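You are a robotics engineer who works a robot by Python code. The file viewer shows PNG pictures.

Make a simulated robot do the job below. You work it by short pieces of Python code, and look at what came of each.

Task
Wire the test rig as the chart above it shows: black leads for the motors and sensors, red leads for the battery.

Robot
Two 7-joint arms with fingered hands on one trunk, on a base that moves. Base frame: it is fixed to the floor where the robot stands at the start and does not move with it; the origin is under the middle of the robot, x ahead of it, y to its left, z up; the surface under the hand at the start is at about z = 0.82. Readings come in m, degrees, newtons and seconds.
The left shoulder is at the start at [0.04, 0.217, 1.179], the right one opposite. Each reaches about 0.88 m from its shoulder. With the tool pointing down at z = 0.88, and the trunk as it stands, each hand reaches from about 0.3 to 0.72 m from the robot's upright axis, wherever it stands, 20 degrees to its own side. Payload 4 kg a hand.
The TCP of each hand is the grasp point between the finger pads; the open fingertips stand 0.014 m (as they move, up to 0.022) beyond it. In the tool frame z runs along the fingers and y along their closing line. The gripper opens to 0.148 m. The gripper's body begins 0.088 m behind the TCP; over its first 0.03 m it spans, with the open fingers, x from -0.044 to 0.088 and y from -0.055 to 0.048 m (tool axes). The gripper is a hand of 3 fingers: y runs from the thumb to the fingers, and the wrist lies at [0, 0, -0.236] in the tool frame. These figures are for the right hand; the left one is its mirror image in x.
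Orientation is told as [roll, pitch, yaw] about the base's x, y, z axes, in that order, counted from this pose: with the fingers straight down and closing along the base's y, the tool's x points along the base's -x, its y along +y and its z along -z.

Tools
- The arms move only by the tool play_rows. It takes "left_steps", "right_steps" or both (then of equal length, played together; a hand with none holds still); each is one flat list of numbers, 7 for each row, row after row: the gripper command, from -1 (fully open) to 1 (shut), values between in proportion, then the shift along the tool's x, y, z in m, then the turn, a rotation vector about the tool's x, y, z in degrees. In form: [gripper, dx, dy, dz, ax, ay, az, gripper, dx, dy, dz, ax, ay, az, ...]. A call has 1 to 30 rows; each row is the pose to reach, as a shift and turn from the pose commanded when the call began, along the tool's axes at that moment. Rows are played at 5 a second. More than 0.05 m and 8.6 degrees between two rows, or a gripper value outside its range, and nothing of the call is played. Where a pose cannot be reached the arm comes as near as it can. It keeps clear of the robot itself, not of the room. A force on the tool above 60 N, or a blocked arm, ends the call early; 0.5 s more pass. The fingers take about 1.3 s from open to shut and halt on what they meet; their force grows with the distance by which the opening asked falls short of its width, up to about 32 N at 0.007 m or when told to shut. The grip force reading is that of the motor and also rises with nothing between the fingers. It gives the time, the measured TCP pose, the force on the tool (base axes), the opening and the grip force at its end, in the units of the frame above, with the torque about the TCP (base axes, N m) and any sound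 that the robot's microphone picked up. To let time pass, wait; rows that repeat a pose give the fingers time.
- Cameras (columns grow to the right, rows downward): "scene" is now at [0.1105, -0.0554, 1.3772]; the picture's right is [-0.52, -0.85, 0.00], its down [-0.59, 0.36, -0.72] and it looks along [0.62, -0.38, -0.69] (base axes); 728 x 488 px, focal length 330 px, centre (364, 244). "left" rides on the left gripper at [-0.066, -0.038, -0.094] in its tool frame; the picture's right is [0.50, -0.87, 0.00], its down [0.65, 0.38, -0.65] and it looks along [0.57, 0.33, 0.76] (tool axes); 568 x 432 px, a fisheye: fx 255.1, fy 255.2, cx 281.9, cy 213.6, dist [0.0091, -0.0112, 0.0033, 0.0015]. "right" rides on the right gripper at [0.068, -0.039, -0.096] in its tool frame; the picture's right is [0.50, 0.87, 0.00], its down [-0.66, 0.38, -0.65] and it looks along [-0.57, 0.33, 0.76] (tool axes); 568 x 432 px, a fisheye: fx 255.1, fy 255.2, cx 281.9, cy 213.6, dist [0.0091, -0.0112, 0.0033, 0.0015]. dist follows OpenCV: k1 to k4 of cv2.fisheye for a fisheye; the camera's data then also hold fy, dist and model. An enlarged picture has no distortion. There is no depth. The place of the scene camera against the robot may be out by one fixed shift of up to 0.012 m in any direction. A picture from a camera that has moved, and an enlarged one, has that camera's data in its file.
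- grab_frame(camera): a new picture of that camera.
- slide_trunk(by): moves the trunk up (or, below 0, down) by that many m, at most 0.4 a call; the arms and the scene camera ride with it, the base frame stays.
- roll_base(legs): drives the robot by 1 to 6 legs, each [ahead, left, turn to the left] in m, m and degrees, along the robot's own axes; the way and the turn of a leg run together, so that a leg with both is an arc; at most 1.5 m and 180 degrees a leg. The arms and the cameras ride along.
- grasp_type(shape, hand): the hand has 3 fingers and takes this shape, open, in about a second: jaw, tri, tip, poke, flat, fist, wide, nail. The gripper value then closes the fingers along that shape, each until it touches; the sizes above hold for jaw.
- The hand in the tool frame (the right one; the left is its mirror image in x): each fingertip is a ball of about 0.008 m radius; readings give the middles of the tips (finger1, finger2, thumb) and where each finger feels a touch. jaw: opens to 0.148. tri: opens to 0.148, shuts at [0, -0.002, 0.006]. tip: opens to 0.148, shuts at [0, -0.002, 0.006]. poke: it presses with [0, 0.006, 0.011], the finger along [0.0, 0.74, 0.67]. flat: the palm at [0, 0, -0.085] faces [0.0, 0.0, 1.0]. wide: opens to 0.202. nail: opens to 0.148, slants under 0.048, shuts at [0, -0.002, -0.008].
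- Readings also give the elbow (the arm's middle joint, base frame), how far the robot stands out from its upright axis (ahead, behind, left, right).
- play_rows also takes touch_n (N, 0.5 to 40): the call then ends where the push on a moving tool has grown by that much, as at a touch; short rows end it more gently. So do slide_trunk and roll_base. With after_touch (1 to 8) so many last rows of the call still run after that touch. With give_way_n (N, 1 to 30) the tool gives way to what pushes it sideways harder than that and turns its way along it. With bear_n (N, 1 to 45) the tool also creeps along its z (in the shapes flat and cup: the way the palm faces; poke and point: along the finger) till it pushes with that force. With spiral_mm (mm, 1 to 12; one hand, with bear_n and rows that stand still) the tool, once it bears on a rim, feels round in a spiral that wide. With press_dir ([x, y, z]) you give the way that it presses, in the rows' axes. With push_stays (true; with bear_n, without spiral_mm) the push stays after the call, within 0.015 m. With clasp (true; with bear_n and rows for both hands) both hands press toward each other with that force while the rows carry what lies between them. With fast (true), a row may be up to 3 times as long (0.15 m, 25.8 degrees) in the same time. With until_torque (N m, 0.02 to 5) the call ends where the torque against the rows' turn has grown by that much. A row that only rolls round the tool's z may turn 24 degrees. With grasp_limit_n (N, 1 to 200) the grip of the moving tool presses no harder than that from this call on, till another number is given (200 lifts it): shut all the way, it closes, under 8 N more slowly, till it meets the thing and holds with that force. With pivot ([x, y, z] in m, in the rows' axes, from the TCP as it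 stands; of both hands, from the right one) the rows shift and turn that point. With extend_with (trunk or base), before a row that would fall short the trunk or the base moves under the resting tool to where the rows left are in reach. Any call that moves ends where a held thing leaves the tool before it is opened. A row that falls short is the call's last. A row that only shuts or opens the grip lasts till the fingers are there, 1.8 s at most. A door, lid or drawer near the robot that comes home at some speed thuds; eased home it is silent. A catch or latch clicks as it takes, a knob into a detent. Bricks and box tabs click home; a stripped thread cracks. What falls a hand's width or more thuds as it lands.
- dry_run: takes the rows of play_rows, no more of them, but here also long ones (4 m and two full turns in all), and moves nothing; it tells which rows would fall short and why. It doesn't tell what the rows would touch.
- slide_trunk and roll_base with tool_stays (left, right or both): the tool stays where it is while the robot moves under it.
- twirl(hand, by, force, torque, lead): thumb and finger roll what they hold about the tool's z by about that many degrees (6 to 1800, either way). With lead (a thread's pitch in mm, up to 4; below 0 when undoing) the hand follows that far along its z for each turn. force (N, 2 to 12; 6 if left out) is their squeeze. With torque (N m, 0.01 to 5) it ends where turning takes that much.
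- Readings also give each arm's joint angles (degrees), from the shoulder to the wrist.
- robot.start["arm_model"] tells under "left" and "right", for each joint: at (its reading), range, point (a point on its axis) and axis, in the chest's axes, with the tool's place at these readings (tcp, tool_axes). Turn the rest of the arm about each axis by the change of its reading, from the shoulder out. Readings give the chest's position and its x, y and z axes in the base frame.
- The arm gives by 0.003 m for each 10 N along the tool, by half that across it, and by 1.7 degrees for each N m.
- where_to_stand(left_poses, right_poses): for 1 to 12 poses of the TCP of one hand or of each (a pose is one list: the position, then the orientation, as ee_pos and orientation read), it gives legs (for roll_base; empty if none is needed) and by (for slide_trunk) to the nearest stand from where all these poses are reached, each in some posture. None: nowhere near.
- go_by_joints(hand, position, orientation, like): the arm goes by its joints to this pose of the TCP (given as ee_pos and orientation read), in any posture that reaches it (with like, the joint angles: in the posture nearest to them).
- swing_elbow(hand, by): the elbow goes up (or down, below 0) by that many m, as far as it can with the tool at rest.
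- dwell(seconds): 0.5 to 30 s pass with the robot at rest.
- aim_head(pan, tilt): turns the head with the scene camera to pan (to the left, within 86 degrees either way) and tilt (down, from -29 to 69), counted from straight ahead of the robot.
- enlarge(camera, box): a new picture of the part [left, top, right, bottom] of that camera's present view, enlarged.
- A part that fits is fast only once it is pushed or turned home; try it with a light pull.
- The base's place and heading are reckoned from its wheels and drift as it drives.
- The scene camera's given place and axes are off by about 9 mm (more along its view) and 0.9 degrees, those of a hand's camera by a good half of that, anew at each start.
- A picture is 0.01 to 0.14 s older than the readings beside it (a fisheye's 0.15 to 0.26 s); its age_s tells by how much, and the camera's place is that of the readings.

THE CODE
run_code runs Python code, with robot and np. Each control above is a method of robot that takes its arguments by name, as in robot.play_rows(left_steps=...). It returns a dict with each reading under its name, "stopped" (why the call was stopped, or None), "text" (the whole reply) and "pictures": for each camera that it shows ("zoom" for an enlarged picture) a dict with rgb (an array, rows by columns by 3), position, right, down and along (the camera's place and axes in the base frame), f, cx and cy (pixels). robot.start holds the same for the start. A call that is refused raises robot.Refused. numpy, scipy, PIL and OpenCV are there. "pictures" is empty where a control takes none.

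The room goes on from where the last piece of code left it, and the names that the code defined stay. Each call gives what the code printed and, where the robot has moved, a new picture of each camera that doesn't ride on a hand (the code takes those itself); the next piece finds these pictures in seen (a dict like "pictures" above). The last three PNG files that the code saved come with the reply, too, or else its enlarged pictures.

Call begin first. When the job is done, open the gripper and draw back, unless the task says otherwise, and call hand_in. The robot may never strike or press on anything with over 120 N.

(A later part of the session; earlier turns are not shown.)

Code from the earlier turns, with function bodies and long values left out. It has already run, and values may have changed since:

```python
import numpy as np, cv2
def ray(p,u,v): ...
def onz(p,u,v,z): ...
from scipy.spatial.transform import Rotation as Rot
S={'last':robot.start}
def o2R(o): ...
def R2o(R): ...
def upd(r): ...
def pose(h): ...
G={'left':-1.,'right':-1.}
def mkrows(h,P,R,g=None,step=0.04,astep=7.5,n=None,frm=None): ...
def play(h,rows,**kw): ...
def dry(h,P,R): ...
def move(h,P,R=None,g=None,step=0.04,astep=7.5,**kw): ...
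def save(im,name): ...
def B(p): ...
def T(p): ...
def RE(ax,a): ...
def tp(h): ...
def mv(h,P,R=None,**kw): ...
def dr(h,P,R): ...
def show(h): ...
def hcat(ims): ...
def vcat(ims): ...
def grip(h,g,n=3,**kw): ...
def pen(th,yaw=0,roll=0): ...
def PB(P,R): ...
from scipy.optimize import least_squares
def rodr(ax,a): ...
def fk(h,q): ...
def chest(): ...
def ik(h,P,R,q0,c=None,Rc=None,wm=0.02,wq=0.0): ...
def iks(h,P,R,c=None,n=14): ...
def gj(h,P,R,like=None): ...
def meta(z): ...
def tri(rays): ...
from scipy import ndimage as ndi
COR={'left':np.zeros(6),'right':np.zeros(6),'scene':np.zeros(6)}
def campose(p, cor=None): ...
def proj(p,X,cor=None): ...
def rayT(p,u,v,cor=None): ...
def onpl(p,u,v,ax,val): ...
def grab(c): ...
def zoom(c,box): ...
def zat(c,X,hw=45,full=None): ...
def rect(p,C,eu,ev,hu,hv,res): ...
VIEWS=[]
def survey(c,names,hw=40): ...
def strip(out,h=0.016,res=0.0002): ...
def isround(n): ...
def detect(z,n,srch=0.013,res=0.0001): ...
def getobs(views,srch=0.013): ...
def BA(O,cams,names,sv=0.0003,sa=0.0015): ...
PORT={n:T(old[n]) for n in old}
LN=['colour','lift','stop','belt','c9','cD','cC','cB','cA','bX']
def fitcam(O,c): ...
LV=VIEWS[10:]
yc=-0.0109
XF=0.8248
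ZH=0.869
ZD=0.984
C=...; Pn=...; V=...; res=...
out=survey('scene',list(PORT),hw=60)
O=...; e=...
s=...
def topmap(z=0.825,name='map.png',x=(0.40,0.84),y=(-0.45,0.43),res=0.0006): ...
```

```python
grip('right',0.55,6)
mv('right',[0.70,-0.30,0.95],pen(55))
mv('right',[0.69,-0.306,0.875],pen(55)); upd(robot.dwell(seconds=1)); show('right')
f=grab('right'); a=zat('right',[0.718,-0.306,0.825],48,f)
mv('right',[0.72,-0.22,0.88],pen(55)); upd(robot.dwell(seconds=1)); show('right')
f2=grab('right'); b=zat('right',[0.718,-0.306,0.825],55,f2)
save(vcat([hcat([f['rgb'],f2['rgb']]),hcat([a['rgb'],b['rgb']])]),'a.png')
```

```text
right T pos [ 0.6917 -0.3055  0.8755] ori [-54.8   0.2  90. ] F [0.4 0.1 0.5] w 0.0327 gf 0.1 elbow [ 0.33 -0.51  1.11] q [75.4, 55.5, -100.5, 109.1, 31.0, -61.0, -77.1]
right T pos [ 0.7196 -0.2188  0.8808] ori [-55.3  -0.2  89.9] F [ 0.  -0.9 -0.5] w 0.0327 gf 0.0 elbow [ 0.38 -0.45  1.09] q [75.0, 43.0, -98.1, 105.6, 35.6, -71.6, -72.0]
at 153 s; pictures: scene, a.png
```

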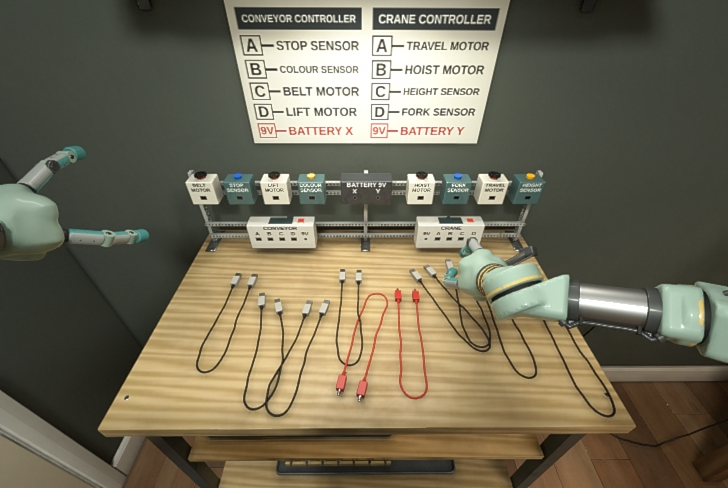

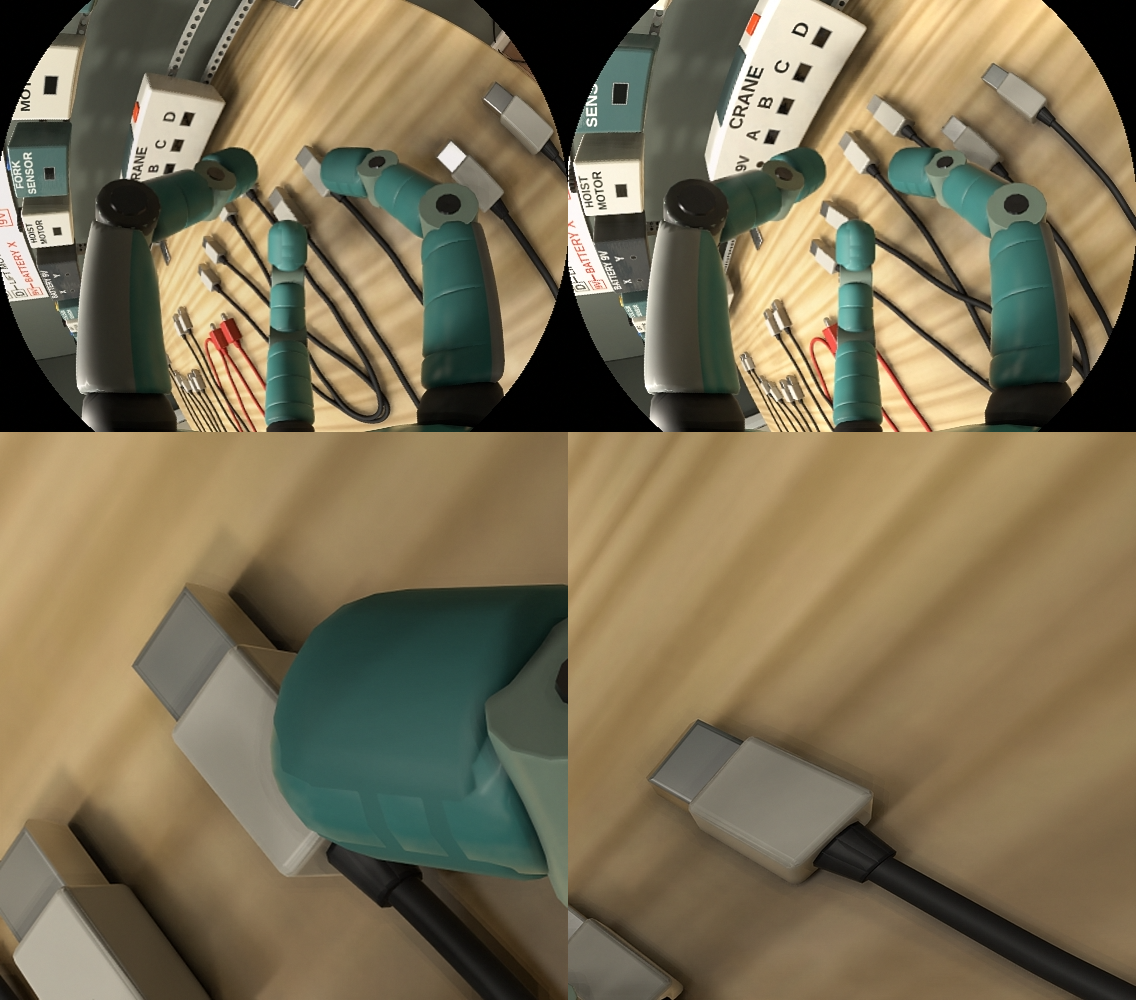

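```python
for n,(u1,u2) in dict(tfr=((187,152),(129,288)),tfl=((133,234),(80,346)),bfr=((235,214),(184,305)),bfl=((174,306),(121,374)),brl=((283,444),(227,436))).items():
    x,e=tri([rayT(a,*u1),rayT(b,*u2)]); print(n,x.round(4),np.round(e,4))
print(onpl(b,304,363,2,0.8305))
print('bottom rl',onpl(b,230,452,1,-0.2992), 'tip bottom fr',onpl(a,222,170,1,-0.3132))
im1=rect(a,[0.72,-0.306,0.8305],[0,-1,0],[-1,0,0],0.02,0.03,0.0001)[0]
im2=rect(b,[0.72,-0.306,0.8305],[0,-1,0],[-1,0,0],0.02,0.03,0.0001)[0]
save(hcat([im1,im2]),'a.png')
```

```text
tfr [ 0.7377 -0.3109  0.827 ] [0.0001 0.0001]
tfl [ 0.7371 -0.2992  0.8278] [0.0001 0.0001]
bfr [ 0.7252 -0.3116  0.8298] [0.0002 0.0002]
bfl [ 0.725  -0.2986  0.8296] [0.0002 0.0002]
brl [ 0.7018 -0.2991  0.8303] [0.0004 0.0004]
[ 0.70183402 -0.31176295  0.8305    ]
bottom rl [ 0.70221142 -0.2992      0.81652778] tip bottom fr [ 0.73143466 -0.3132      0.82827232]
at 153 s; pictures: a.png
```

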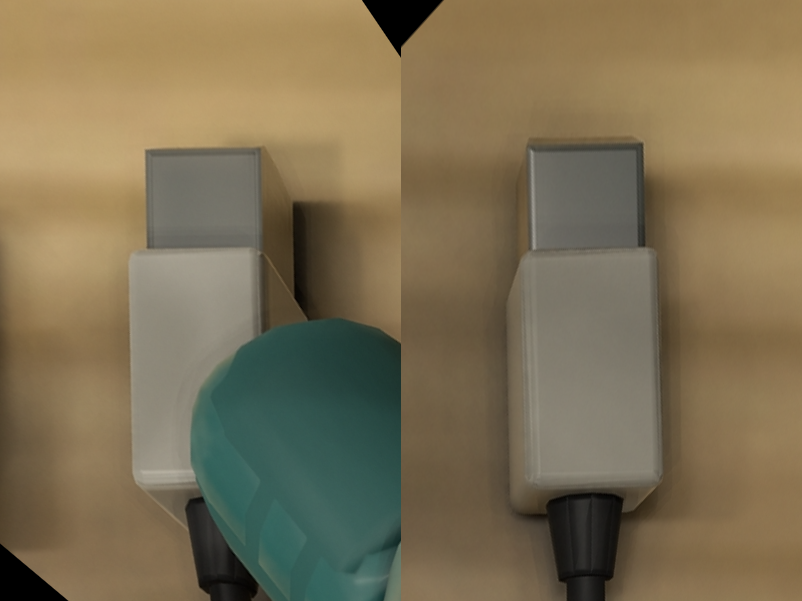

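```python
# nominal camera mount in the tool frame from all views
EXT={}
for c,vs in (('right',VIEWS[:10]),('left',LV)):
    ts=[];Rs=[]
    for v in vs:
        z=v[0][1]; o,R=campose(z,np.zeros(6)); p,Rt=z['tcp']
        if c=='right': M=RE('z',20.94-21.9); p=M@p; Rt=M@Rt
        ts.append(Rt.T@(o-p)); Rs.append(Rt.T@R)
    EXT[c]=(np.mean(ts,0),Rot.from_matrix(Rs).mean().as_matrix()); print(c,EXT[c][0].round(4),np.std(ts,0).round(4),EXT[c][1].round(3).tolist())
def camtool(c):
    t,R=EXT[c]; return t+R@COR[c][:3],R@Rot.from_rotvec(COR[c][3:]).as_matrix()
def toolcam(p):
    # tool pose in T as implied by the picture's camera data
    o,R=campose(p,np.zeros(6)); t,Rm=EXT[p['cam']]; Rt=R@Rm.T; return o-Rt@t,Rt
Pt,Rt=toolcam(f)
def raytool(p,u,v):
    Pt,Rt=toolcam(p); o,d=rayT(p,u,v); return Rt.T@(o-Pt),Rt.T@d
def onfp(p,u,v,rad,off):
    o,d=raytool(p,u,v); n=np.cross(rad,[0,0,1]); n=n*np.sign(n@o); x=o+d*(off-n@o)/(n@d); return np.round([x@rad,x[2]],4)
r1=np.array([.866,.5,0]); rt=np.array([0,-1.,0])
for nm,uv,off in [('knuckle',(449,204),.009),('dip',(376,162),.008),('tipend',(322,165),0),('tip top',(350,148),0),('tip low',(350,195),0),('base',(462,400),0),('kn out',(478,200),.008)]: print('f1',nm,onfp(f,*uv,r1,off))
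for nm,uv,off in [('knuckle',(128,203),.009),('dip',(215,175),.008),('tipend',(257,165),0),('base',(122,400),0)]: print('th',nm,onfp(f,*uv,rt,off))
print(S['last']['right_fingertips'])
im=np.ascontiguousarray(f['rgb']).copy()
def drawball(im,p,X,r,col=(255,0,0)):
    o,R=campose(p); d=X-o; d/=np.linalg.norm(d); e1=np.cross(d,[0,0,1.]); e1/=np.linalg.norm(e1); e2=np.cross(d,e1)
    a_=np.linspace(0,2*np.pi,30); P=X+r*(np.cos(a_)[:,None]*e1+np.sin(a_)[:,None]*e2)
    cv2.polylines(im,[(proj(p,P)*16-8).astype(np.int32)],True,col,1,cv2.LINE_AA,4)
z=zoom('right',[190,110,400,290]); im=z['rgb'].copy(); Pt,Rt=toolcam(z)
for t_ in S['last']['right_fingertips']: drawball(im,z,Pt+Rt@np.array(t_),0.008)
save(im,'a.png')
```

```text
right [ 0.0673 -0.0389 -0.0955] [0.0013 0.0012 0.001 ] [[0.5, -0.655, -0.566], [0.866, 0.378, 0.327], [-0.0, -0.654, 0.757]]
left [-0.0667 -0.0374 -0.0942] [0.001  0.0007 0.0005] [[0.5, 0.655, 0.566], [-0.866, 0.379, 0.327], [-0.0, -0.654, 0.757]]
f1 knuckle [ 0.0537 -0.0417]
f1 dip [ 0.0415 -0.0091]
f1 tipend [0.0198 0.0182]
f1 tip top [0.0354 0.022 ]
f1 tip low [ 0.0276 -0.0108]
f1 base [ 0.0401 -0.0868]
f1 kn out [ 0.0621 -0.0439]
th knuckle [ 0.0531 -0.0418]
th dip [ 0.0338 -0.0131]
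th tipend [0.0161 0.0208]
th base [ 0.039  -0.0853]
[[0.0206, 0.0125, 0.0068], [-0.0213, 0.0118, 0.0056], [-0.0001, -0.0254, 0.0065]]
at 153 s; pictures: a.png
```

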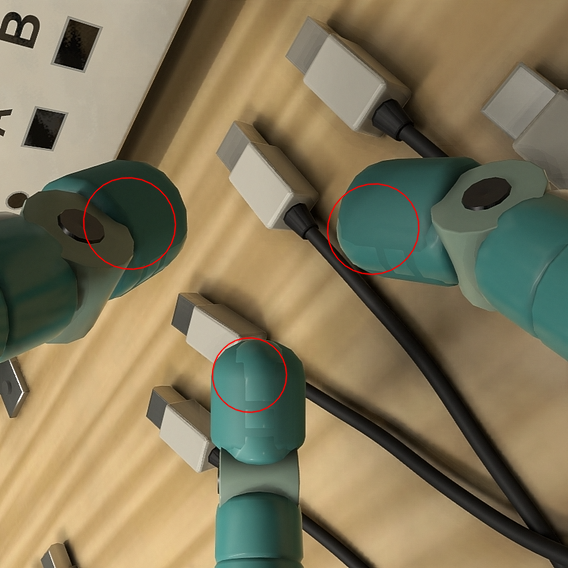

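```python
ZT=0.816
BODY=(np.array([-0.024,-0.007,-0.007]),np.array([0,0.007,0.007]))
TIP=(np.array([0,-0.006,-0.0041]),np.array([0.012,0.006,0.0041]))
PIN=(0.00275,0.012)
def boxedges(b,bev=0.0):
    lo,hi=b; E=[]
    for a in range(3):
        i,j=[k for k in range(3) if k!=a]
        for si in (0,1):
            for sj in (0,1):
                p=np.zeros(3); p[i]=(lo,hi)[si][i]; p[j]=(lo,hi)[sj][j]
                n1=np.zeros(3); n1[i]=2*si-1; n2=np.zeros(3); n2[j]=2*sj-1
                p=p-bev*(n1+n2); q=p.copy(); p[a]=lo[a]; q[a]=hi[a]; E.append((p,q,n1,n2))
    return E
def hitbox(o,P,b,eps=0.0004):
    lo,hi=b[0]+eps,b[1]-eps; d=P-o; d=np.where(abs(d)<1e-9,1e-9,d)
    t1=(lo-o)/d; t2=(hi-o)/d; tn=np.minimum(t1,t2).max(1); tf=np.maximum(t1,t2).min(1)
    return (tn<tf)&(tn<1)
def samples(o,red,ds=0.0007):
    Ps=[];Ds=[]
    for b,other,bev in ([(BODY,None,0.0002)] if red else [(BODY,TIP,0.0002),(TIP,BODY,0.0001)]):
        for p,q,n1,n2 in boxedges(b,bev):
            m=(p+q)/2
            if max(n1@(o-m),n2@(o-m))<=0: continue
            L=np.linalg.norm(q-p); t=np.arange(0.0008,L-0.0006,ds)/L; P=p+t[:,None]*(q-p)
            if other is not None: P=P[~hitbox(o,P,other)]
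            Ps.append(P); Ds.append(np.tile((q-p)/L,(len(P),1)))
    if red:
        v=np.array([0,o[1],o[2]]); v/=np.linalg.norm(v); s=np.cross([1,0,0],v)
        for sg in (-1,1):
            P=np.arange(0.0005,PIN[1]-0.002,ds)[:,None]*np.array([1,0,0])+sg*PIN[0]*s; P=P[~hitbox(o,P,BODY)]
            Ps.append(P); Ds.append(np.tile([1.,0,0],(len(P),1)))
    return np.vstack(Ps),np.vstack(Ds)
def prep(z):
    if 'lab' not in z:
        rgb=z['rgb']; z['lab']=cv2.cvtColor(np.ascontiguousarray(rgb),cv2.COLOR_RGB2LAB).astype(np.float32)*np.array([1,2,2],np.float32)
        f=rgb.astype(np.float32)+4
        teal=(f[...,1]>1.10*f[...,0])
        z['occ']=cv2.dilate(cv2.morphologyEx(teal.astype(np.uint8),cv2.MORPH_OPEN,np.ones((3,3))),np.ones((9,9)))>0
    return z
def bil(im,uv): return np.stack([ndi.map_coordinates(im[...,c],[uv[...,1]-0.5,uv[...,0]-0.5],order=1,mode='nearest') for c in range(im.shape[2])],-1)
def fitplug(zs,P,R,red=False,dof=(1,1,0,0,0,1),ranges=(2.5,2.5,1.5,1.5,1,0.7,0.5,0.4),prior=(0.004,0.25)):
    P=np.array(P,float); R=R.copy(); idx=np.nonzero(dof)[0]; P0=P.copy(); R0_=R.copy()
    for rg in ranges:
        data=[]
        for z in zs:
            prep(z); o=campose(z)[0]; S_,D=samples(R.T@(o-P),red)
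            uv=proj(z,P+S_@R.T); t=proj(z,P+(S_+1e-4*D)@R.T)-uv; t/=np.linalg.norm(t,axis=1)[:,None]+1e-9; n=np.stack([-t[:,1],t[:,0]],1)
            ppm=z['f']/np.linalg.norm(o-P)/1000; k=max(2,int(rg*ppm)); H,W=z['occ'].shape
            ok=(uv[:,0]>2)&(uv[:,0]<W-2)&(uv[:,1]>2)&(uv[:,1]<H-2); S_,uv,t,n=S_[ok],uv[ok],t[ok],n[ok]
            ks=np.arange(-k-3,k+3.1,0.5); pts=uv[:,None,:]+ks[None,:,None]*n[:,None,:]
            pr=sum(bil(z['lab'],pts+dt*ppm*t[:,None,:]) for dt in (-.5,-.25,0,.25,.5))/5
            g=np.linalg.norm(ndi.gaussian_filter1d(pr,max(1.5,0.3*ppm),axis=1,order=1),axis=2)
            occ=ndi.map_coordinates(z['occ'].astype(np.uint8),[pts[...,1],pts[...,0]],order=0,mode='constant',cval=1)>0
            g=np.where(occ,0,g); sc=np.sqrt(g)*np.exp(-0.5*(ks/k)**2); j=sc.argmax(1); gm=g[np.arange(len(j)),j]
            w=np.clip(gm/1.0,0,1)*(~occ[:,len(ks)//2])*(abs(ks[j])<=k+1)
            data.append((z,S_,uv+ks[j][:,None]*n,n,w,ppm))
        def app(x):
            v=np.zeros(6); v[idx]=x; return P+v[:3],Rot.from_rotvec(v[3:]).as_matrix()@R
        def f(x):
            Pn,Rn=app(x); r=[]
            for z,S_,m,n,w,ppm in data: r.append(w*((proj(z,Pn+S_@Rn.T)-m)*n).sum(1)/ppm/(0.25*rg+0.05))
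            return np.concatenate(r+[(Pn-P0)/prior[0],Rot.from_matrix(Rn@R0_.T).as_rotvec()/prior[1]])
        s=least_squares(f,np.zeros(len(idx)),loss='cauchy',x_scale=np.array([.001]*3+[.05]*3)[idx],max_nfev=15); P,R=app(s.x)
    w=np.concatenate([d[4] for d in data]); r=s.fun[:len(w)]
    return P,R,float(((abs(r)<1.5)&(w>0.5)).sum()/max(1,(w>0.5).sum())),int((w>0.5).sum())
def overlay(z,P,R,red=False,col=(0,255,0),im=None):
    im=z['rgb'].copy() if im is None else im
    S_,_=samples(R.T@(campose(z)[0]-P),red,0.001)
    for u,v in proj(z,P+S_@R.T): cv2.circle(im,(int(u*16-8),int(v*16-8)),14,col,-1,cv2.LINE_AA,4)
    return im
def crop(z,im,X,hw=0.03,size=400):
    u,v=proj(z,X); k=hw*z['f']/np.linalg.norm(campose(z)[0]-X); s=size/(2*k)
    return cv2.warpAffine(im,np.array([[s,0,size/2-s*u],[0,s,size/2-s*v]]),(size,size),flags=cv2.INTER_LINEAR)
mv('right',[0.72,-0.22,0.95],pen(55)); mv('right',[0.66,-0.335,0.95],pen(55)); mv('right',[0.66,-0.335,0.89],pen(55)); upd(robot.dwell(seconds=1))
P=np.array([0.6625,-0.3675,ZT+0.007]); R=np.eye(3)
a=zat('right',P-[0.006,0,0],55)
P,R,sc,n=fitplug([a],P,R); print(P.round(4),Rot.from_matrix(R).as_euler('xyz',degrees=True).round(1),sc,n)
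save(hcat([grab('right')['rgb'],overlay(a,P,R)]),'a.png')
```

```text
[ 0.6587 -0.3664  0.823 ] [ 0.  0. 15.] 0.8053097345132744 113
at 157 s; pictures: scene, a.png
```

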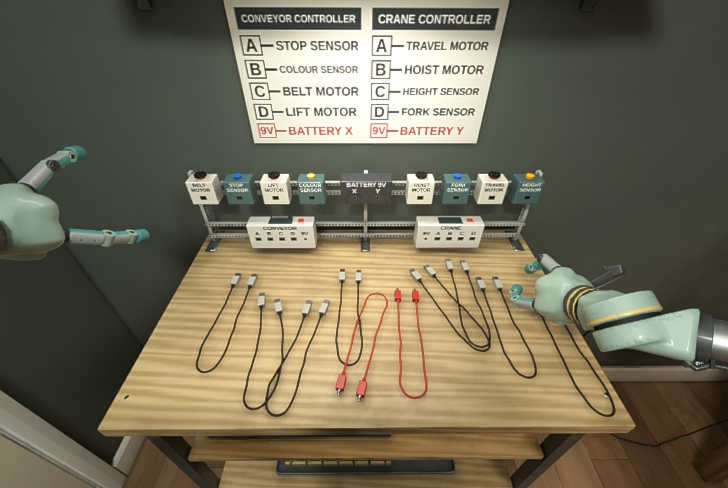

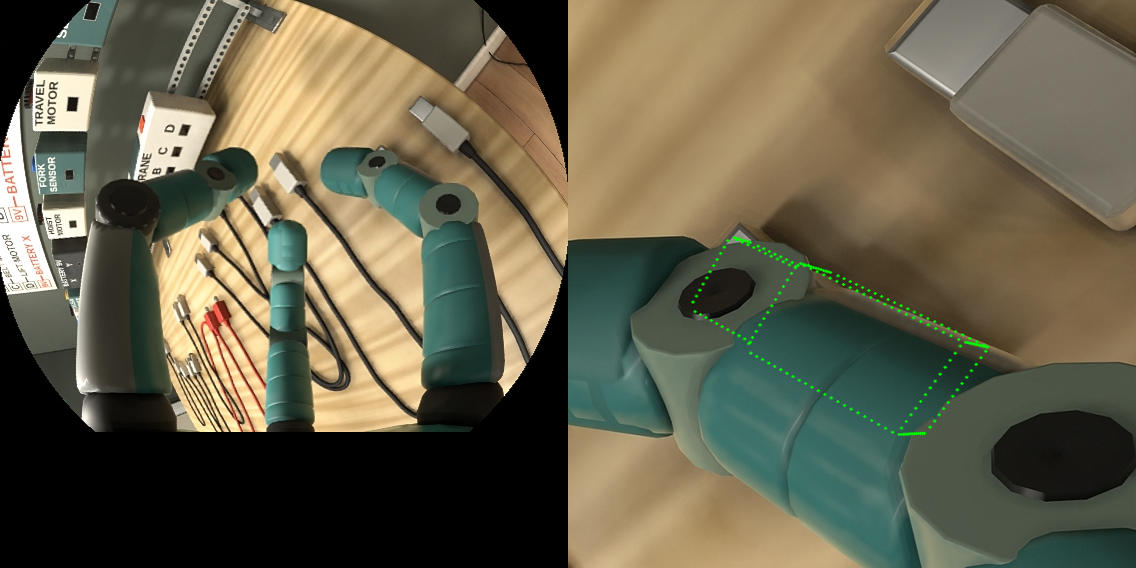

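```python
def eul(R): return Rot.from_matrix(R).as_euler('xyz',degrees=True).round(1)
def graspPose(P,yaw,th=55,xf=-0.019,zf=0.0095,rf=0.0173,dy=0.0,skew=0):
    F=np.array([P[0],P[1],ZT+zf])+RE('z',yaw)@np.array([xf,dy,0]); R=pen(th,yaw+skew)
    return F-R@np.array([0,0.5*rf,0.006]),R
def hover(h,Pg,R,s=0.4): return Pg+s*(R@camtool(h)[0])+[0,0,0.005]
def still(t=0.5): return upd(robot.dwell(seconds=t))
P=np.array([0.6625,-0.3675,ZT+0.007])
Pg,Rg=graspPose(P,0)
grip('right',0.6,4)
mv('right',hover('right',Pg,Rg),Rg); still(0.8)
a=zat('right',P-[0.006,0,0],48)
P,R,sc,n=fitplug([a],P,np.eye(3)); print(P.round(4),eul(R),sc,n)
P2,R2,sc,n=fitplug([a],P,R,dof=(1,1,1,1,1,1),ranges=(1,.7,.5,.4)); print(P2.round(4),eul(R2),sc,n)
save(hcat([grab('right')['rgb'],overlay(a,P,R)]),'a.png'); show('right')
```

```text
[ 0.6617 -0.3649  0.823 ] [0.  0.  2.3] 0.828 250
[ 0.6639 -0.3629  0.82  ] [ 1.4 -3.2 -0.4] 0.91796875 256
right T pos [ 0.6241 -0.3912  0.875 ] ori [-54.7   0.2  89.9] F [-0.2 -1.2  0.2] w 0.0291 gf 0.1 elbow [ 0.24 -0.56  1.12] q [72.9, 72.2, -101.2, 116.5, 23.8, -50.6, -81.5]
at 160 s; pictures: scene, a.png
```

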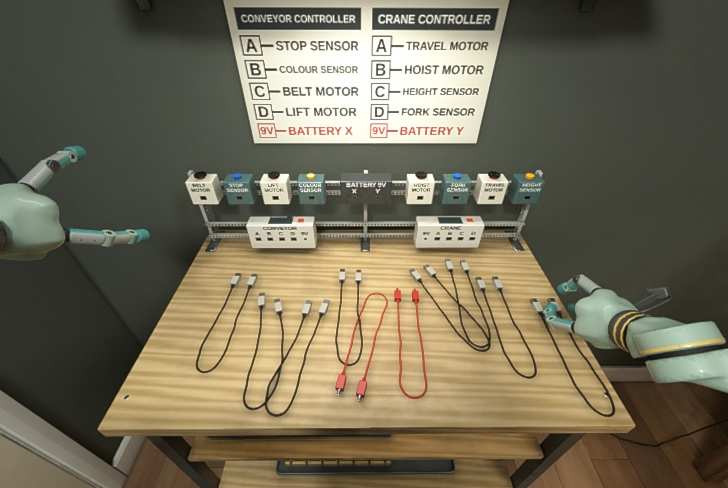

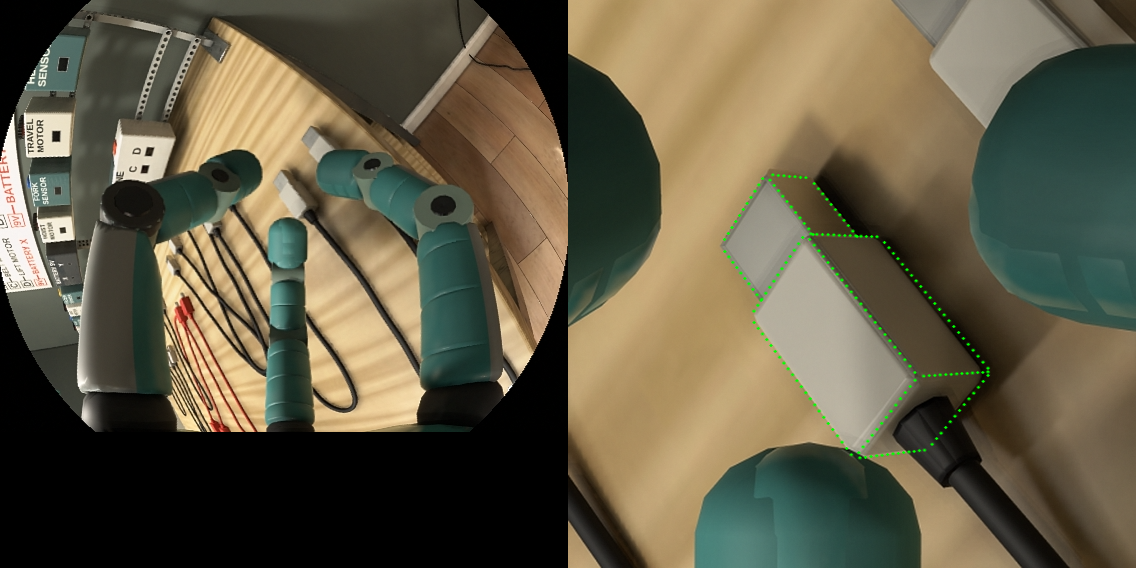

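```python
zs=[a]
for th,yw,rl,s in [(55,30,0,0.45),(65,-20,25,0.6),(45,-25,-25,0.6)]:
    Rv=pen(th,yw,rl); Pv=Pg+0.0+s*(Rv@camtool('right')[0])+[0,0,0.02]
    d=dr('right',Pv,Rv)
    if 'every row' not in d: print(d); continue
    mv('right',Pv,Rv); still(0.8); show('right'); zs.append(zat('right',P-[0.006,0,0],48))
P3,R3,sc,n=fitplug(zs,P,np.eye(3),dof=(1,1,1,1,1,1)); print(P3.round(4),eul(R3),sc,n)
save(vcat([hcat([overlay(z,P3,R3) for z in zs[:2]]),hcat([overlay(z,P3,R3) for z in zs[2:]])]),'a.png')
```

```text
right T pos [ 0.6369 -0.4027  0.8913] ori [-54.8   0.  120. ] F [-0.6 -0.2  0.9] w 0.0291 gf 0.1 elbow [ 0.24 -0.56  1.18] q [104.1, 70.9, -137.5, 96.5, -8.5, 7.0, -88.3]
right T pos [ 0.5902 -0.4011  0.8788] ori [-65.3 -25.2  70.2] F [0.5 0.5 0.7] w 0.0291 gf 0.1 elbow [ 0.22 -0.56  1.1 ] q [59.2, 73.0, -97.9, 123.6, 1.3, -70.6, -26.3]
right T pos [ 0.6201 -0.3678  0.9186] ori [-45.   24.9  65. ] F [-1.1  0.  -0.4] w 0.0291 gf 0.1 elbow [ 0.37 -0.48  1.13] q [82.6, 48.2, -100.1, 115.6, 78.5, -126.5, -52.3]
[ 0.6604 -0.366   0.8248] [ 0.5 -1.4  0.6] 0.802937576499388 817
at 170 s; pictures: scene, a.png
```

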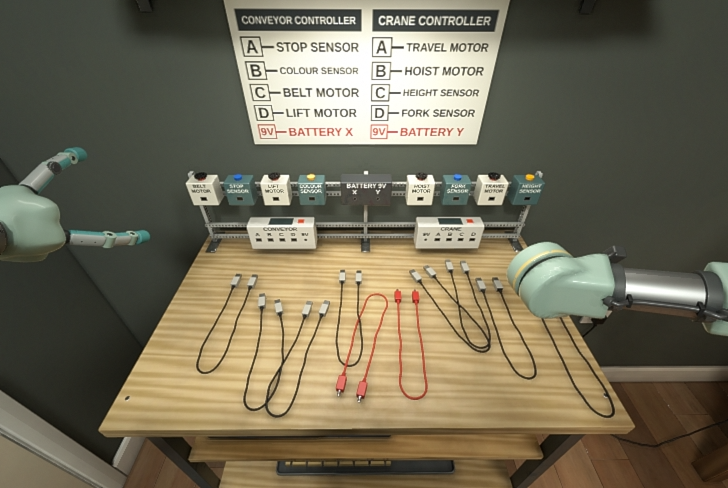

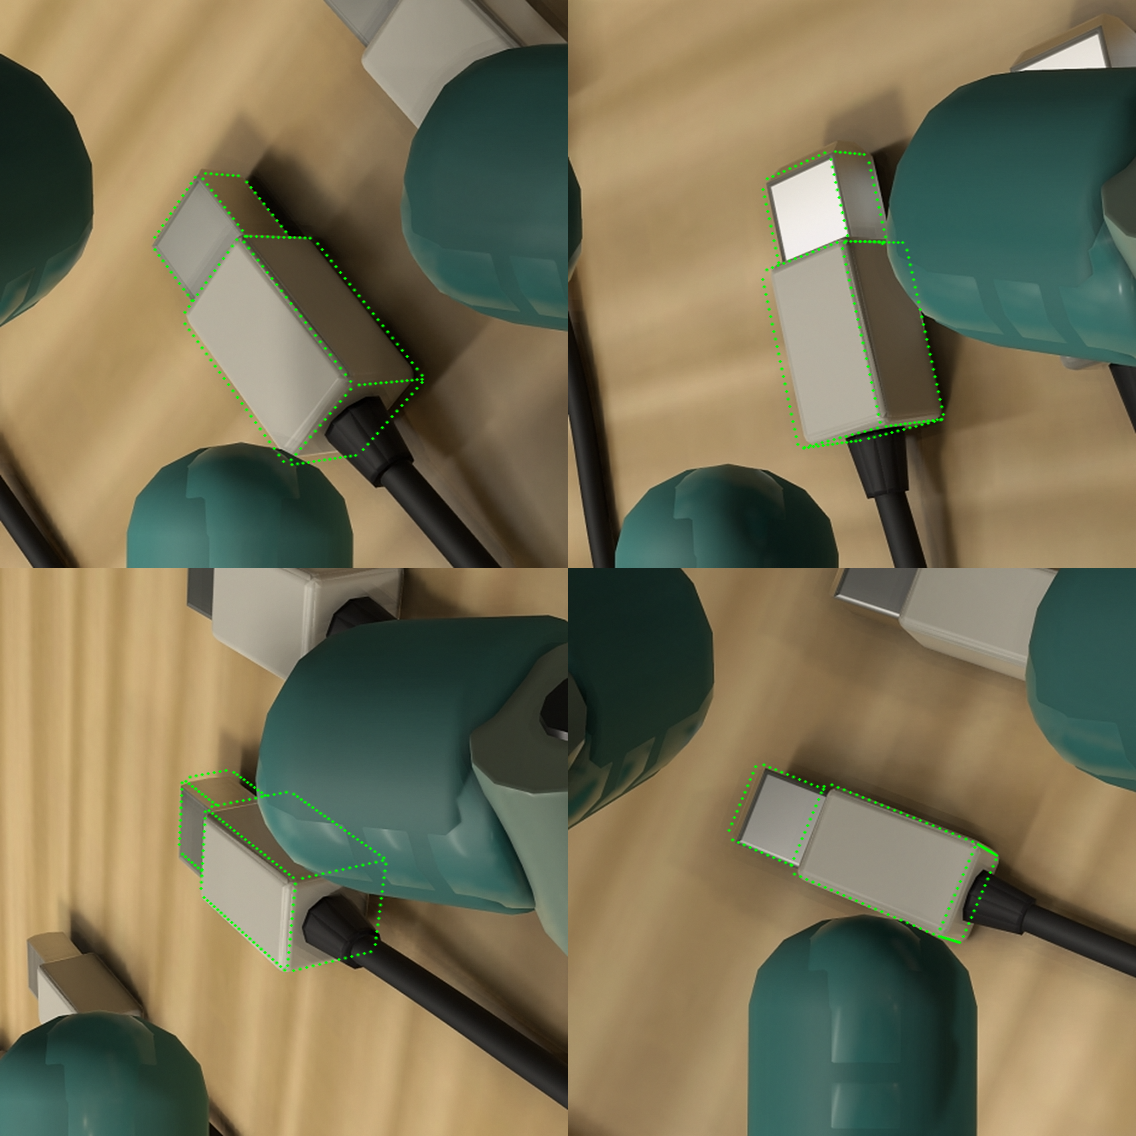

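```python
def setdims(d):
    global BODY,TIP
    L,w,h,tl,tw,th=d
    BODY=(np.array([-L,-w/2,-h/2]),np.array([0,w/2,h/2])); TIP=(np.array([0,-tw/2,-th/2]),np.array([tl,tw/2,th/2]))
def corr(z,P,R,rg,red=False):
    prep(z); o=campose(z)[0]; S_,D=samples(R.T@(o-P),red)
    uv=proj(z,P+S_@R.T); t=proj(z,P+(S_+1e-4*D)@R.T)-uv; t/=np.linalg.norm(t,axis=1)[:,None]+1e-9; n=np.stack([-t[:,1],t[:,0]],1)
    ppm=z['f']/np.linalg.norm(o-P)/1000; k=max(2,int(rg*ppm))
    ks=np.arange(-k-3,k+3.1,0.5); pts=uv[:,None,:]+ks[None,:,None]*n[:,None,:]
    pr=sum(bil(z['lab'],pts+dt*ppm*t[:,None,:]) for dt in (-.5,-.25,0,.25,.5))/5
    g=np.linalg.norm(ndi.gaussian_filter1d(pr,max(1.5,0.3*ppm),axis=1,order=1),axis=2)
    occ=ndi.map_coordinates(z['occ'].astype(np.uint8),[pts[...,1],pts[...,0]],order=0,mode='constant',cval=1)>0
    g=np.where(occ,0,g); sc=np.sqrt(g)*np.exp(-0.5*(ks/k)**2); j=sc.argmax(1); gm=g[np.arange(len(j)),j]
    w=np.clip(gm/1.0,0,1)*(~occ[:,len(ks)//2])*(abs(ks[j])<=k+1)
    return z,S_,uv+ks[j][:,None]*n,n,w,ppm
dims=np.array([0.024,0.0135,0.0125,0.011,0.012,0.008]); Ps=np.tile(P3,(4,1)); Rc=RE('z',0.5)
for rg in (1.5,1.2,1,.7,.5,.4,.4):
    setdims(dims); data=[corr(z,Ps[i],Rc,rg) for i,z in enumerate(zs)]
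    def f(x):
        d=dims+x[:6]; Pn=Ps+x[6:18].reshape(4,3); Rn=Rot.from_rotvec(x[18:]).as_matrix()@Rc; r=[]
        for i,(z,S_,m,n,w,ppm) in enumerate(data):
            Sx=np.where(S_[:,:1]>1e-6,S_*d[3:]/dims[3:],S_*d[:3]/dims[:3])
            r.append(0.4*w*((proj(z,Pn[i]+Sx@Rn.T)-m)*n).sum(1)/ppm/(0.25*rg+0.05))
        return np.concatenate(r+[(Pn-Pn.mean(0)).ravel()/0.0006])
    s=least_squares(f,np.zeros(21),loss='soft_l1',x_scale=0.001,max_nfev=20)
    dims=dims+s.x[:6]; Ps=Ps+s.x[6:18].reshape(4,3); Rc=Rot.from_rotvec(s.x[18:]).as_matrix()@Rc
setdims(dims); print(dims.round(4),Ps.round(4),eul(Rc))
save(vcat([hcat([overlay(zs[i],Ps[i],Rc) for i in (0,1)]),hcat([overlay(zs[i],Ps[i],Rc) for i in (2,3)])]),'a.png')
```

```text
[0.0242 0.0138 0.0122 0.0106 0.0118 0.0082] [[ 0.6607 -0.3664  0.8254]
 [ 0.6607 -0.367   0.8252]
 [ 0.6603 -0.3657  0.8258]
 [ 0.6596 -0.3661  0.8249]] [-1.4 -1.2  0.5]
at 170 s; pictures: a.png
```

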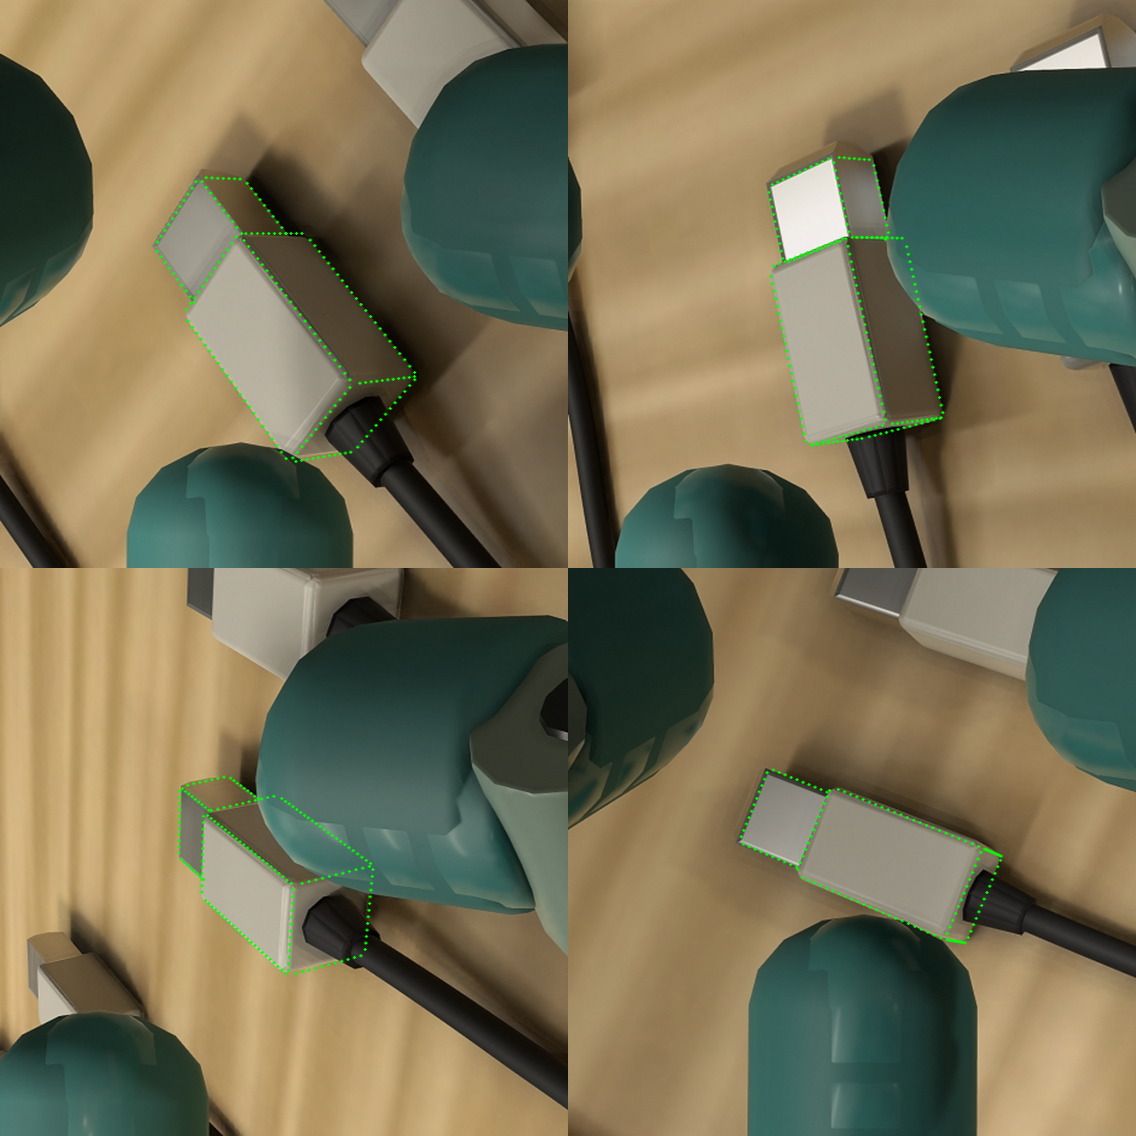

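```python
setdims([0.0241,0.0139,0.0121,0.0107,0.0119,0.0081]); ZT=0.819
P=np.array([0.6603,-0.3663,ZT+0.006]); yaw=0.5
Pg,Rg=graspPose(P,yaw,th=52,xf=-0.018)
mv('right',Pg+[0,0,0.04],Rg); mv('right',Pg+[0,0,0.012],Rg); still(); show('right')
r=mv('right',Pg+[0,0,-0.004],Rg,step=0.002,touch_n=2); print(r['text']); print(Pg)
still(); show('right')
a=zat('right',P-[0.01,0,0],70)
Pf,Rf,sc,n=fitplug([a],P,RE('z',yaw),dof=(1,1,1,0,0,1)); print(Pf.round(4),eul(Rf),sc,n)
im=overlay(a,Pf,Rf); Pt,Rt=toolcam(a); print(Pt)
for t_ in S['last']['right_fingertips']: drawball(im,a,Pt+Rt@np.array(t_),0.008); print((Pt+Rt@np.array(t_)-P).round(4))
save(hcat([grab('right')['rgb'],im]),'a.png')
```

```text
right T pos [ 0.6408 -0.3657  0.8493] ori [-52.    0.   90.7] F [-0.2 -0.2 -0.2] w 0.0291 gf 0.0 elbow [ 0.26 -0.54  1.1 ] q [66.6, 66.5, -94.7, 112.0, 28.3, -52.1, -85.6]
STOP stopped in row 7 (right hand): the force on the tool changed by as much as was asked; the commanded pose now lies on the row's line, as far along as the tool got
t: 174.4
left_ee_pos: [0.7462, 0.1661, 1.0817]
left_orientation: [-65.2, 0.0, 69.1]
left_contact_force: [-0.5, -0.1, -0.2]
left_torque: [0.01, 0.03, 0.01]
left_width: 0.1478
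left_finger_force: 0.1
left_shape: jaw
left_fingertips: [[-0.0705, 0.0413, 0.006], [0.0712, 0.0409, 0.0058], [-0.0001, -0.0819, 0.0062]]
left_joint angles: [90.5, 84.3, -88.9, 123.1, 51.7, -54.1, -103.6]
left_elbow: [0.3814, 0.4687, 1.1747]
right_ee_pos: [0.4701, -0.5728, 0.8405]
right_orientation: [-52.0, 0.0, 69.8]
right_contact_force: [0.1, 1.3, 1.7]
right_torque: [0.0, 0.04, 0.02]
right_width: 0.0303
right_finger_force: 0.1
right_shape: jaw
right_fingertips: [[0.0207, 0.0116, 0.0051], [-0.02, 0.0108, 0.0065], [0.0, -0.0235, 0.0063]]
right_joint angles: [65.5, 65.9, -94.6, 110.7, 26.8, -51.2, -85.1]
right_elbow: [0.0529, -0.6019, 1.0957]
right joints allow a turn about the tool's z of: [360.0, -120.0]
trunk travel left (down, up): [-0.344, 0.162]
robot x, y, heading: [0.0658, -0.0255, -21.9]
stands out: [0.609, 0.276, 0.645, 0.607]
chest position: [0.0711, -0.0271, 1.1738]
chest axes: [[0.9284, -0.3716, -0.0033], [0.3716, 0.9284, -0.0003], [0.0032, -0.0009, 1.0]]
head pan, tilt: [0.0, 39.9]
stopped in row 7 (right hand): the force on the tool changed by as much as was asked; the commanded pose now lies on the row's line, as far along as the tool got
[ 0.64289807 -0.36645186  0.83901026]
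right T pos [ 0.6435 -0.3671  0.8407] ori [-52.    0.   90.7] F [ 0.8 -0.1  1. ] w 0.0298 gf 0.0 elbow [ 0.26 -0.54  1.1 ] q [65.5, 65.9, -94.6, 110.7, 26.8, -51.2, -85.1]
[ 0.6602 -0.3669  0.8256] [0. 0. 1.] 0.9621848739495799 238
[ 0.64316341 -0.36835948  0.84174067]
[-0.0186 -0.0218  0.0053]
[-0.0189  0.0179  0.0042]
[ 0.0023 -0.0018  0.0314]
at 175 s; pictures: scene, a.png
```

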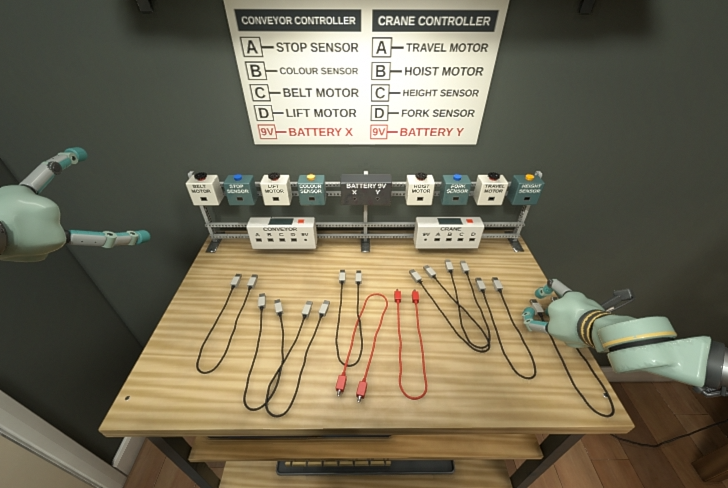

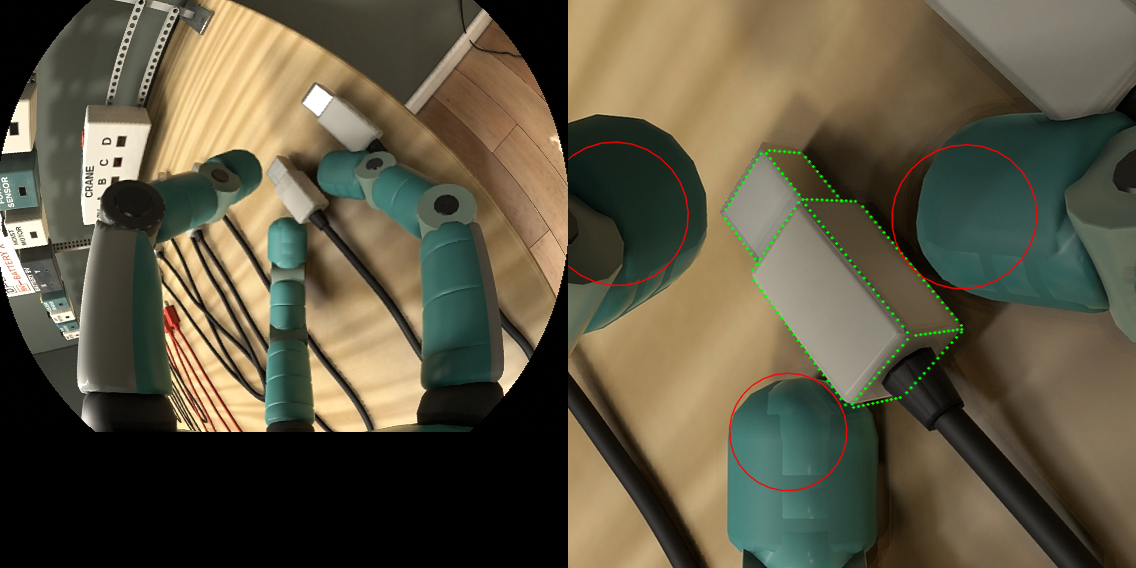

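```python
def rel(h,d,g=None,n=1,rot=None,hold=0,**kw):
    # shift by d (T frame) from the commanded pose
    R=tp(h)[1]; dt=R.T@np.array(d,float); rv=np.zeros(3) if rot is None else R.T@np.array(rot,float); g=G[h] if g is None else g
    rows=[[g,*(dt*(i+1)/n),*(rv*(i+1)/n)] for i in range(n)]; rows+=[rows[-1]]*hold
    r=play(h,rows,**kw)
    if r['stopped']: print('STOP',r['stopped'])
    return r
def extra(r,h): return {k:v for k,v in r.items() if k not in robot.start and not k.startswith('left' if h=='right' else 'right')}
r=rel('right',[0,0,-0.0015],g=1,n=4,hold=6,grasp_limit_n=20); show('right'); print(r['right_fingertips'],extra(r,'right'))
a=zat('right',P-[0.01,0,0],70)
Pf,Rf,sc,n=fitplug([a],P,RE('z',yaw),dof=(1,1,1,1,1,1)); print(Pf.round(4),eul(Rf),sc,n)
im=overlay(a,Pf,Rf); Pt,Rt=toolcam(a); print(Pt)
for t_ in S['last']['right_fingertips']: drawball(im,a,Pt+Rt@np.array(t_),0.008); print((Pt+Rt@np.array(t_)-P).round(4))
save(hcat([a['rgb'],im]),'a.png')
```

```text
right T pos [ 0.6435 -0.3671  0.8385] ori [-52.    0.   90.7] F [-0.4 -1.1 -0.2] w 0.0062 gf 19.9 elbow [ 0.26 -0.54  1.1 ] q [65.3, 65.8, -94.5, 110.6, 26.5, -51.1, -84.9]
[[0.012, 0.0052, 0.0051], [-0.0112, 0.0038, 0.0049], [0.0007, -0.0021, 0.0024]] {'right_mean force': [0.07, -0.16, 0.06], 'right_touch': [[0.0069, 0.005, 0.005], [-0.007, 0.0044, 0.0044], [-0.0006, 0.0026, 0.0063]], "right joints allow a turn about the tool's z of": [360.0, -120.0]}
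[ 0.6588 -0.3718  0.8307] [-0.3  3.3 -3. ] 0.9051724137931034 116
[ 0.64327159 -0.36872415  0.84072784]
[-0.0161 -0.0144  0.0085]
[-0.0156  0.0088  0.0097]
[-0.0138 -0.0031  0.0159]
at 178 s; pictures: scene, a.png
```

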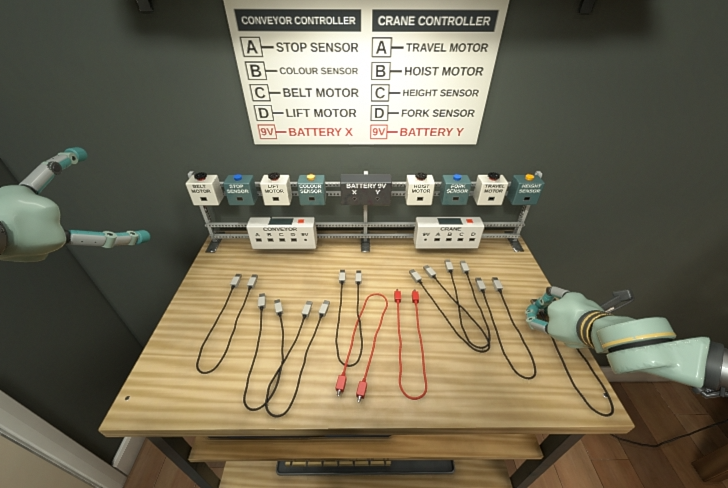

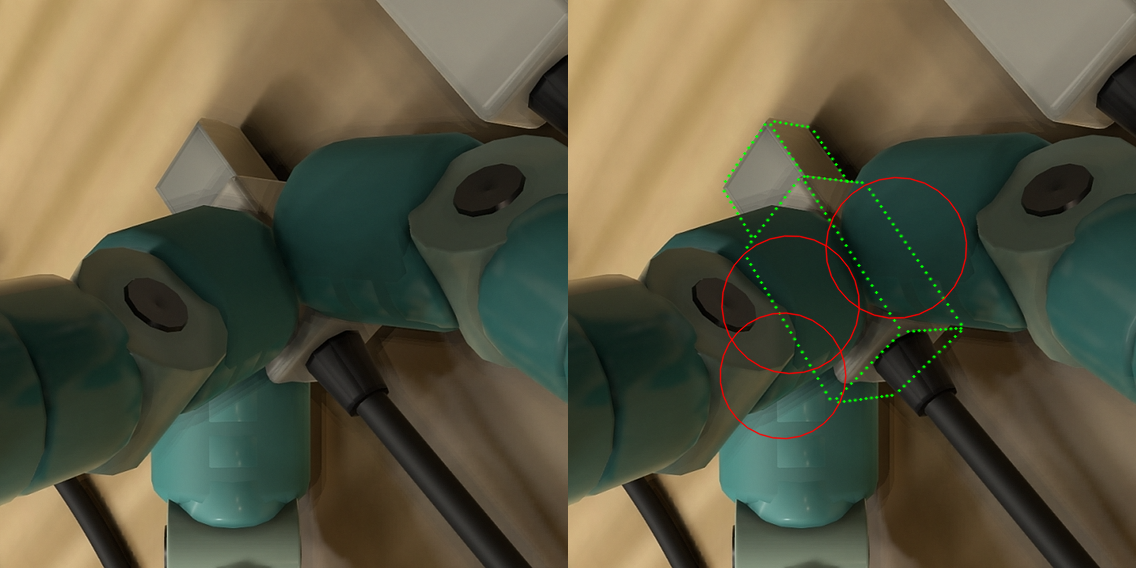

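```python
r=rel('right',[0,0,0.05],n=6); show('right'); print(r.get('right_touch'))
Rg=pen(52,0)
mv('right',[0.765,-0.267,0.883],Rg,step=0.02); r=still(0.8); show('right'); print(r.get('right_touch'),r['right_fingertips'])
Pt,Rt=tp('right')
INH=(pen(52,0.5).T@(Pf-toolcam(a)[0]),pen(52,0.5).T@Rf); print(INH[0].round(4))
f=grab('right'); Pt,Rt=toolcam(f); P=Pt+Rt@INH[0]; R=Rt@INH[1]
a=zat('right',P-[0.005,0,0],60,f); b=zat('scene',P,60)
Pf,Rf,sc,n=fitplug([a],P,R,dof=(1,1,1,1,1,1)); print(Pf.round(4),eul(Rf),sc,n)
save(vcat([hcat([f['rgb'],overlay(a,Pf,Rf)]),overlay(b,Pf,Rf)]),'a.png')
```

```text
right T pos [ 0.6445 -0.3691  0.8903] ori [-52.    0.   90.7] F [-0.4 -1.3 -1. ] w 0.0066 gf 19.5 elbow [ 0.26 -0.55  1.12] q [71.9, 68.6, -94.1, 115.2, 36.6, -54.8, -89.9]
[[0.0066, 0.0048, 0.0051], [-0.0069, 0.0045, 0.0046], [-0.0001, 0.0015, 0.0061]]
right T pos [ 0.7639 -0.2659  0.8818] ori [-51.8   0.   89.7] F [0.2 0.2 1.1] w 0.006 gf 20.5 elbow [ 0.38 -0.45  1.1 ] q [74.6, 43.9, -92.6, 93.0, 43.1, -59.8, -89.9]
[[0.0068, 0.0049, 0.0044], [-0.0068, 0.0054, 0.0043], [-0.0002, 0.0024, 0.0064]] [[0.012, 0.0052, 0.0051], [-0.0107, 0.0052, 0.005], [0.0007, -0.0021, 0.0024]]
[ 0.0032 -0.0016  0.0184]
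[ 0.7819 -0.2679  0.8689] [ 0.7  0.7 -6.6] 0.8362068965517241 116
at 184 s; pictures: scene, a.png
```

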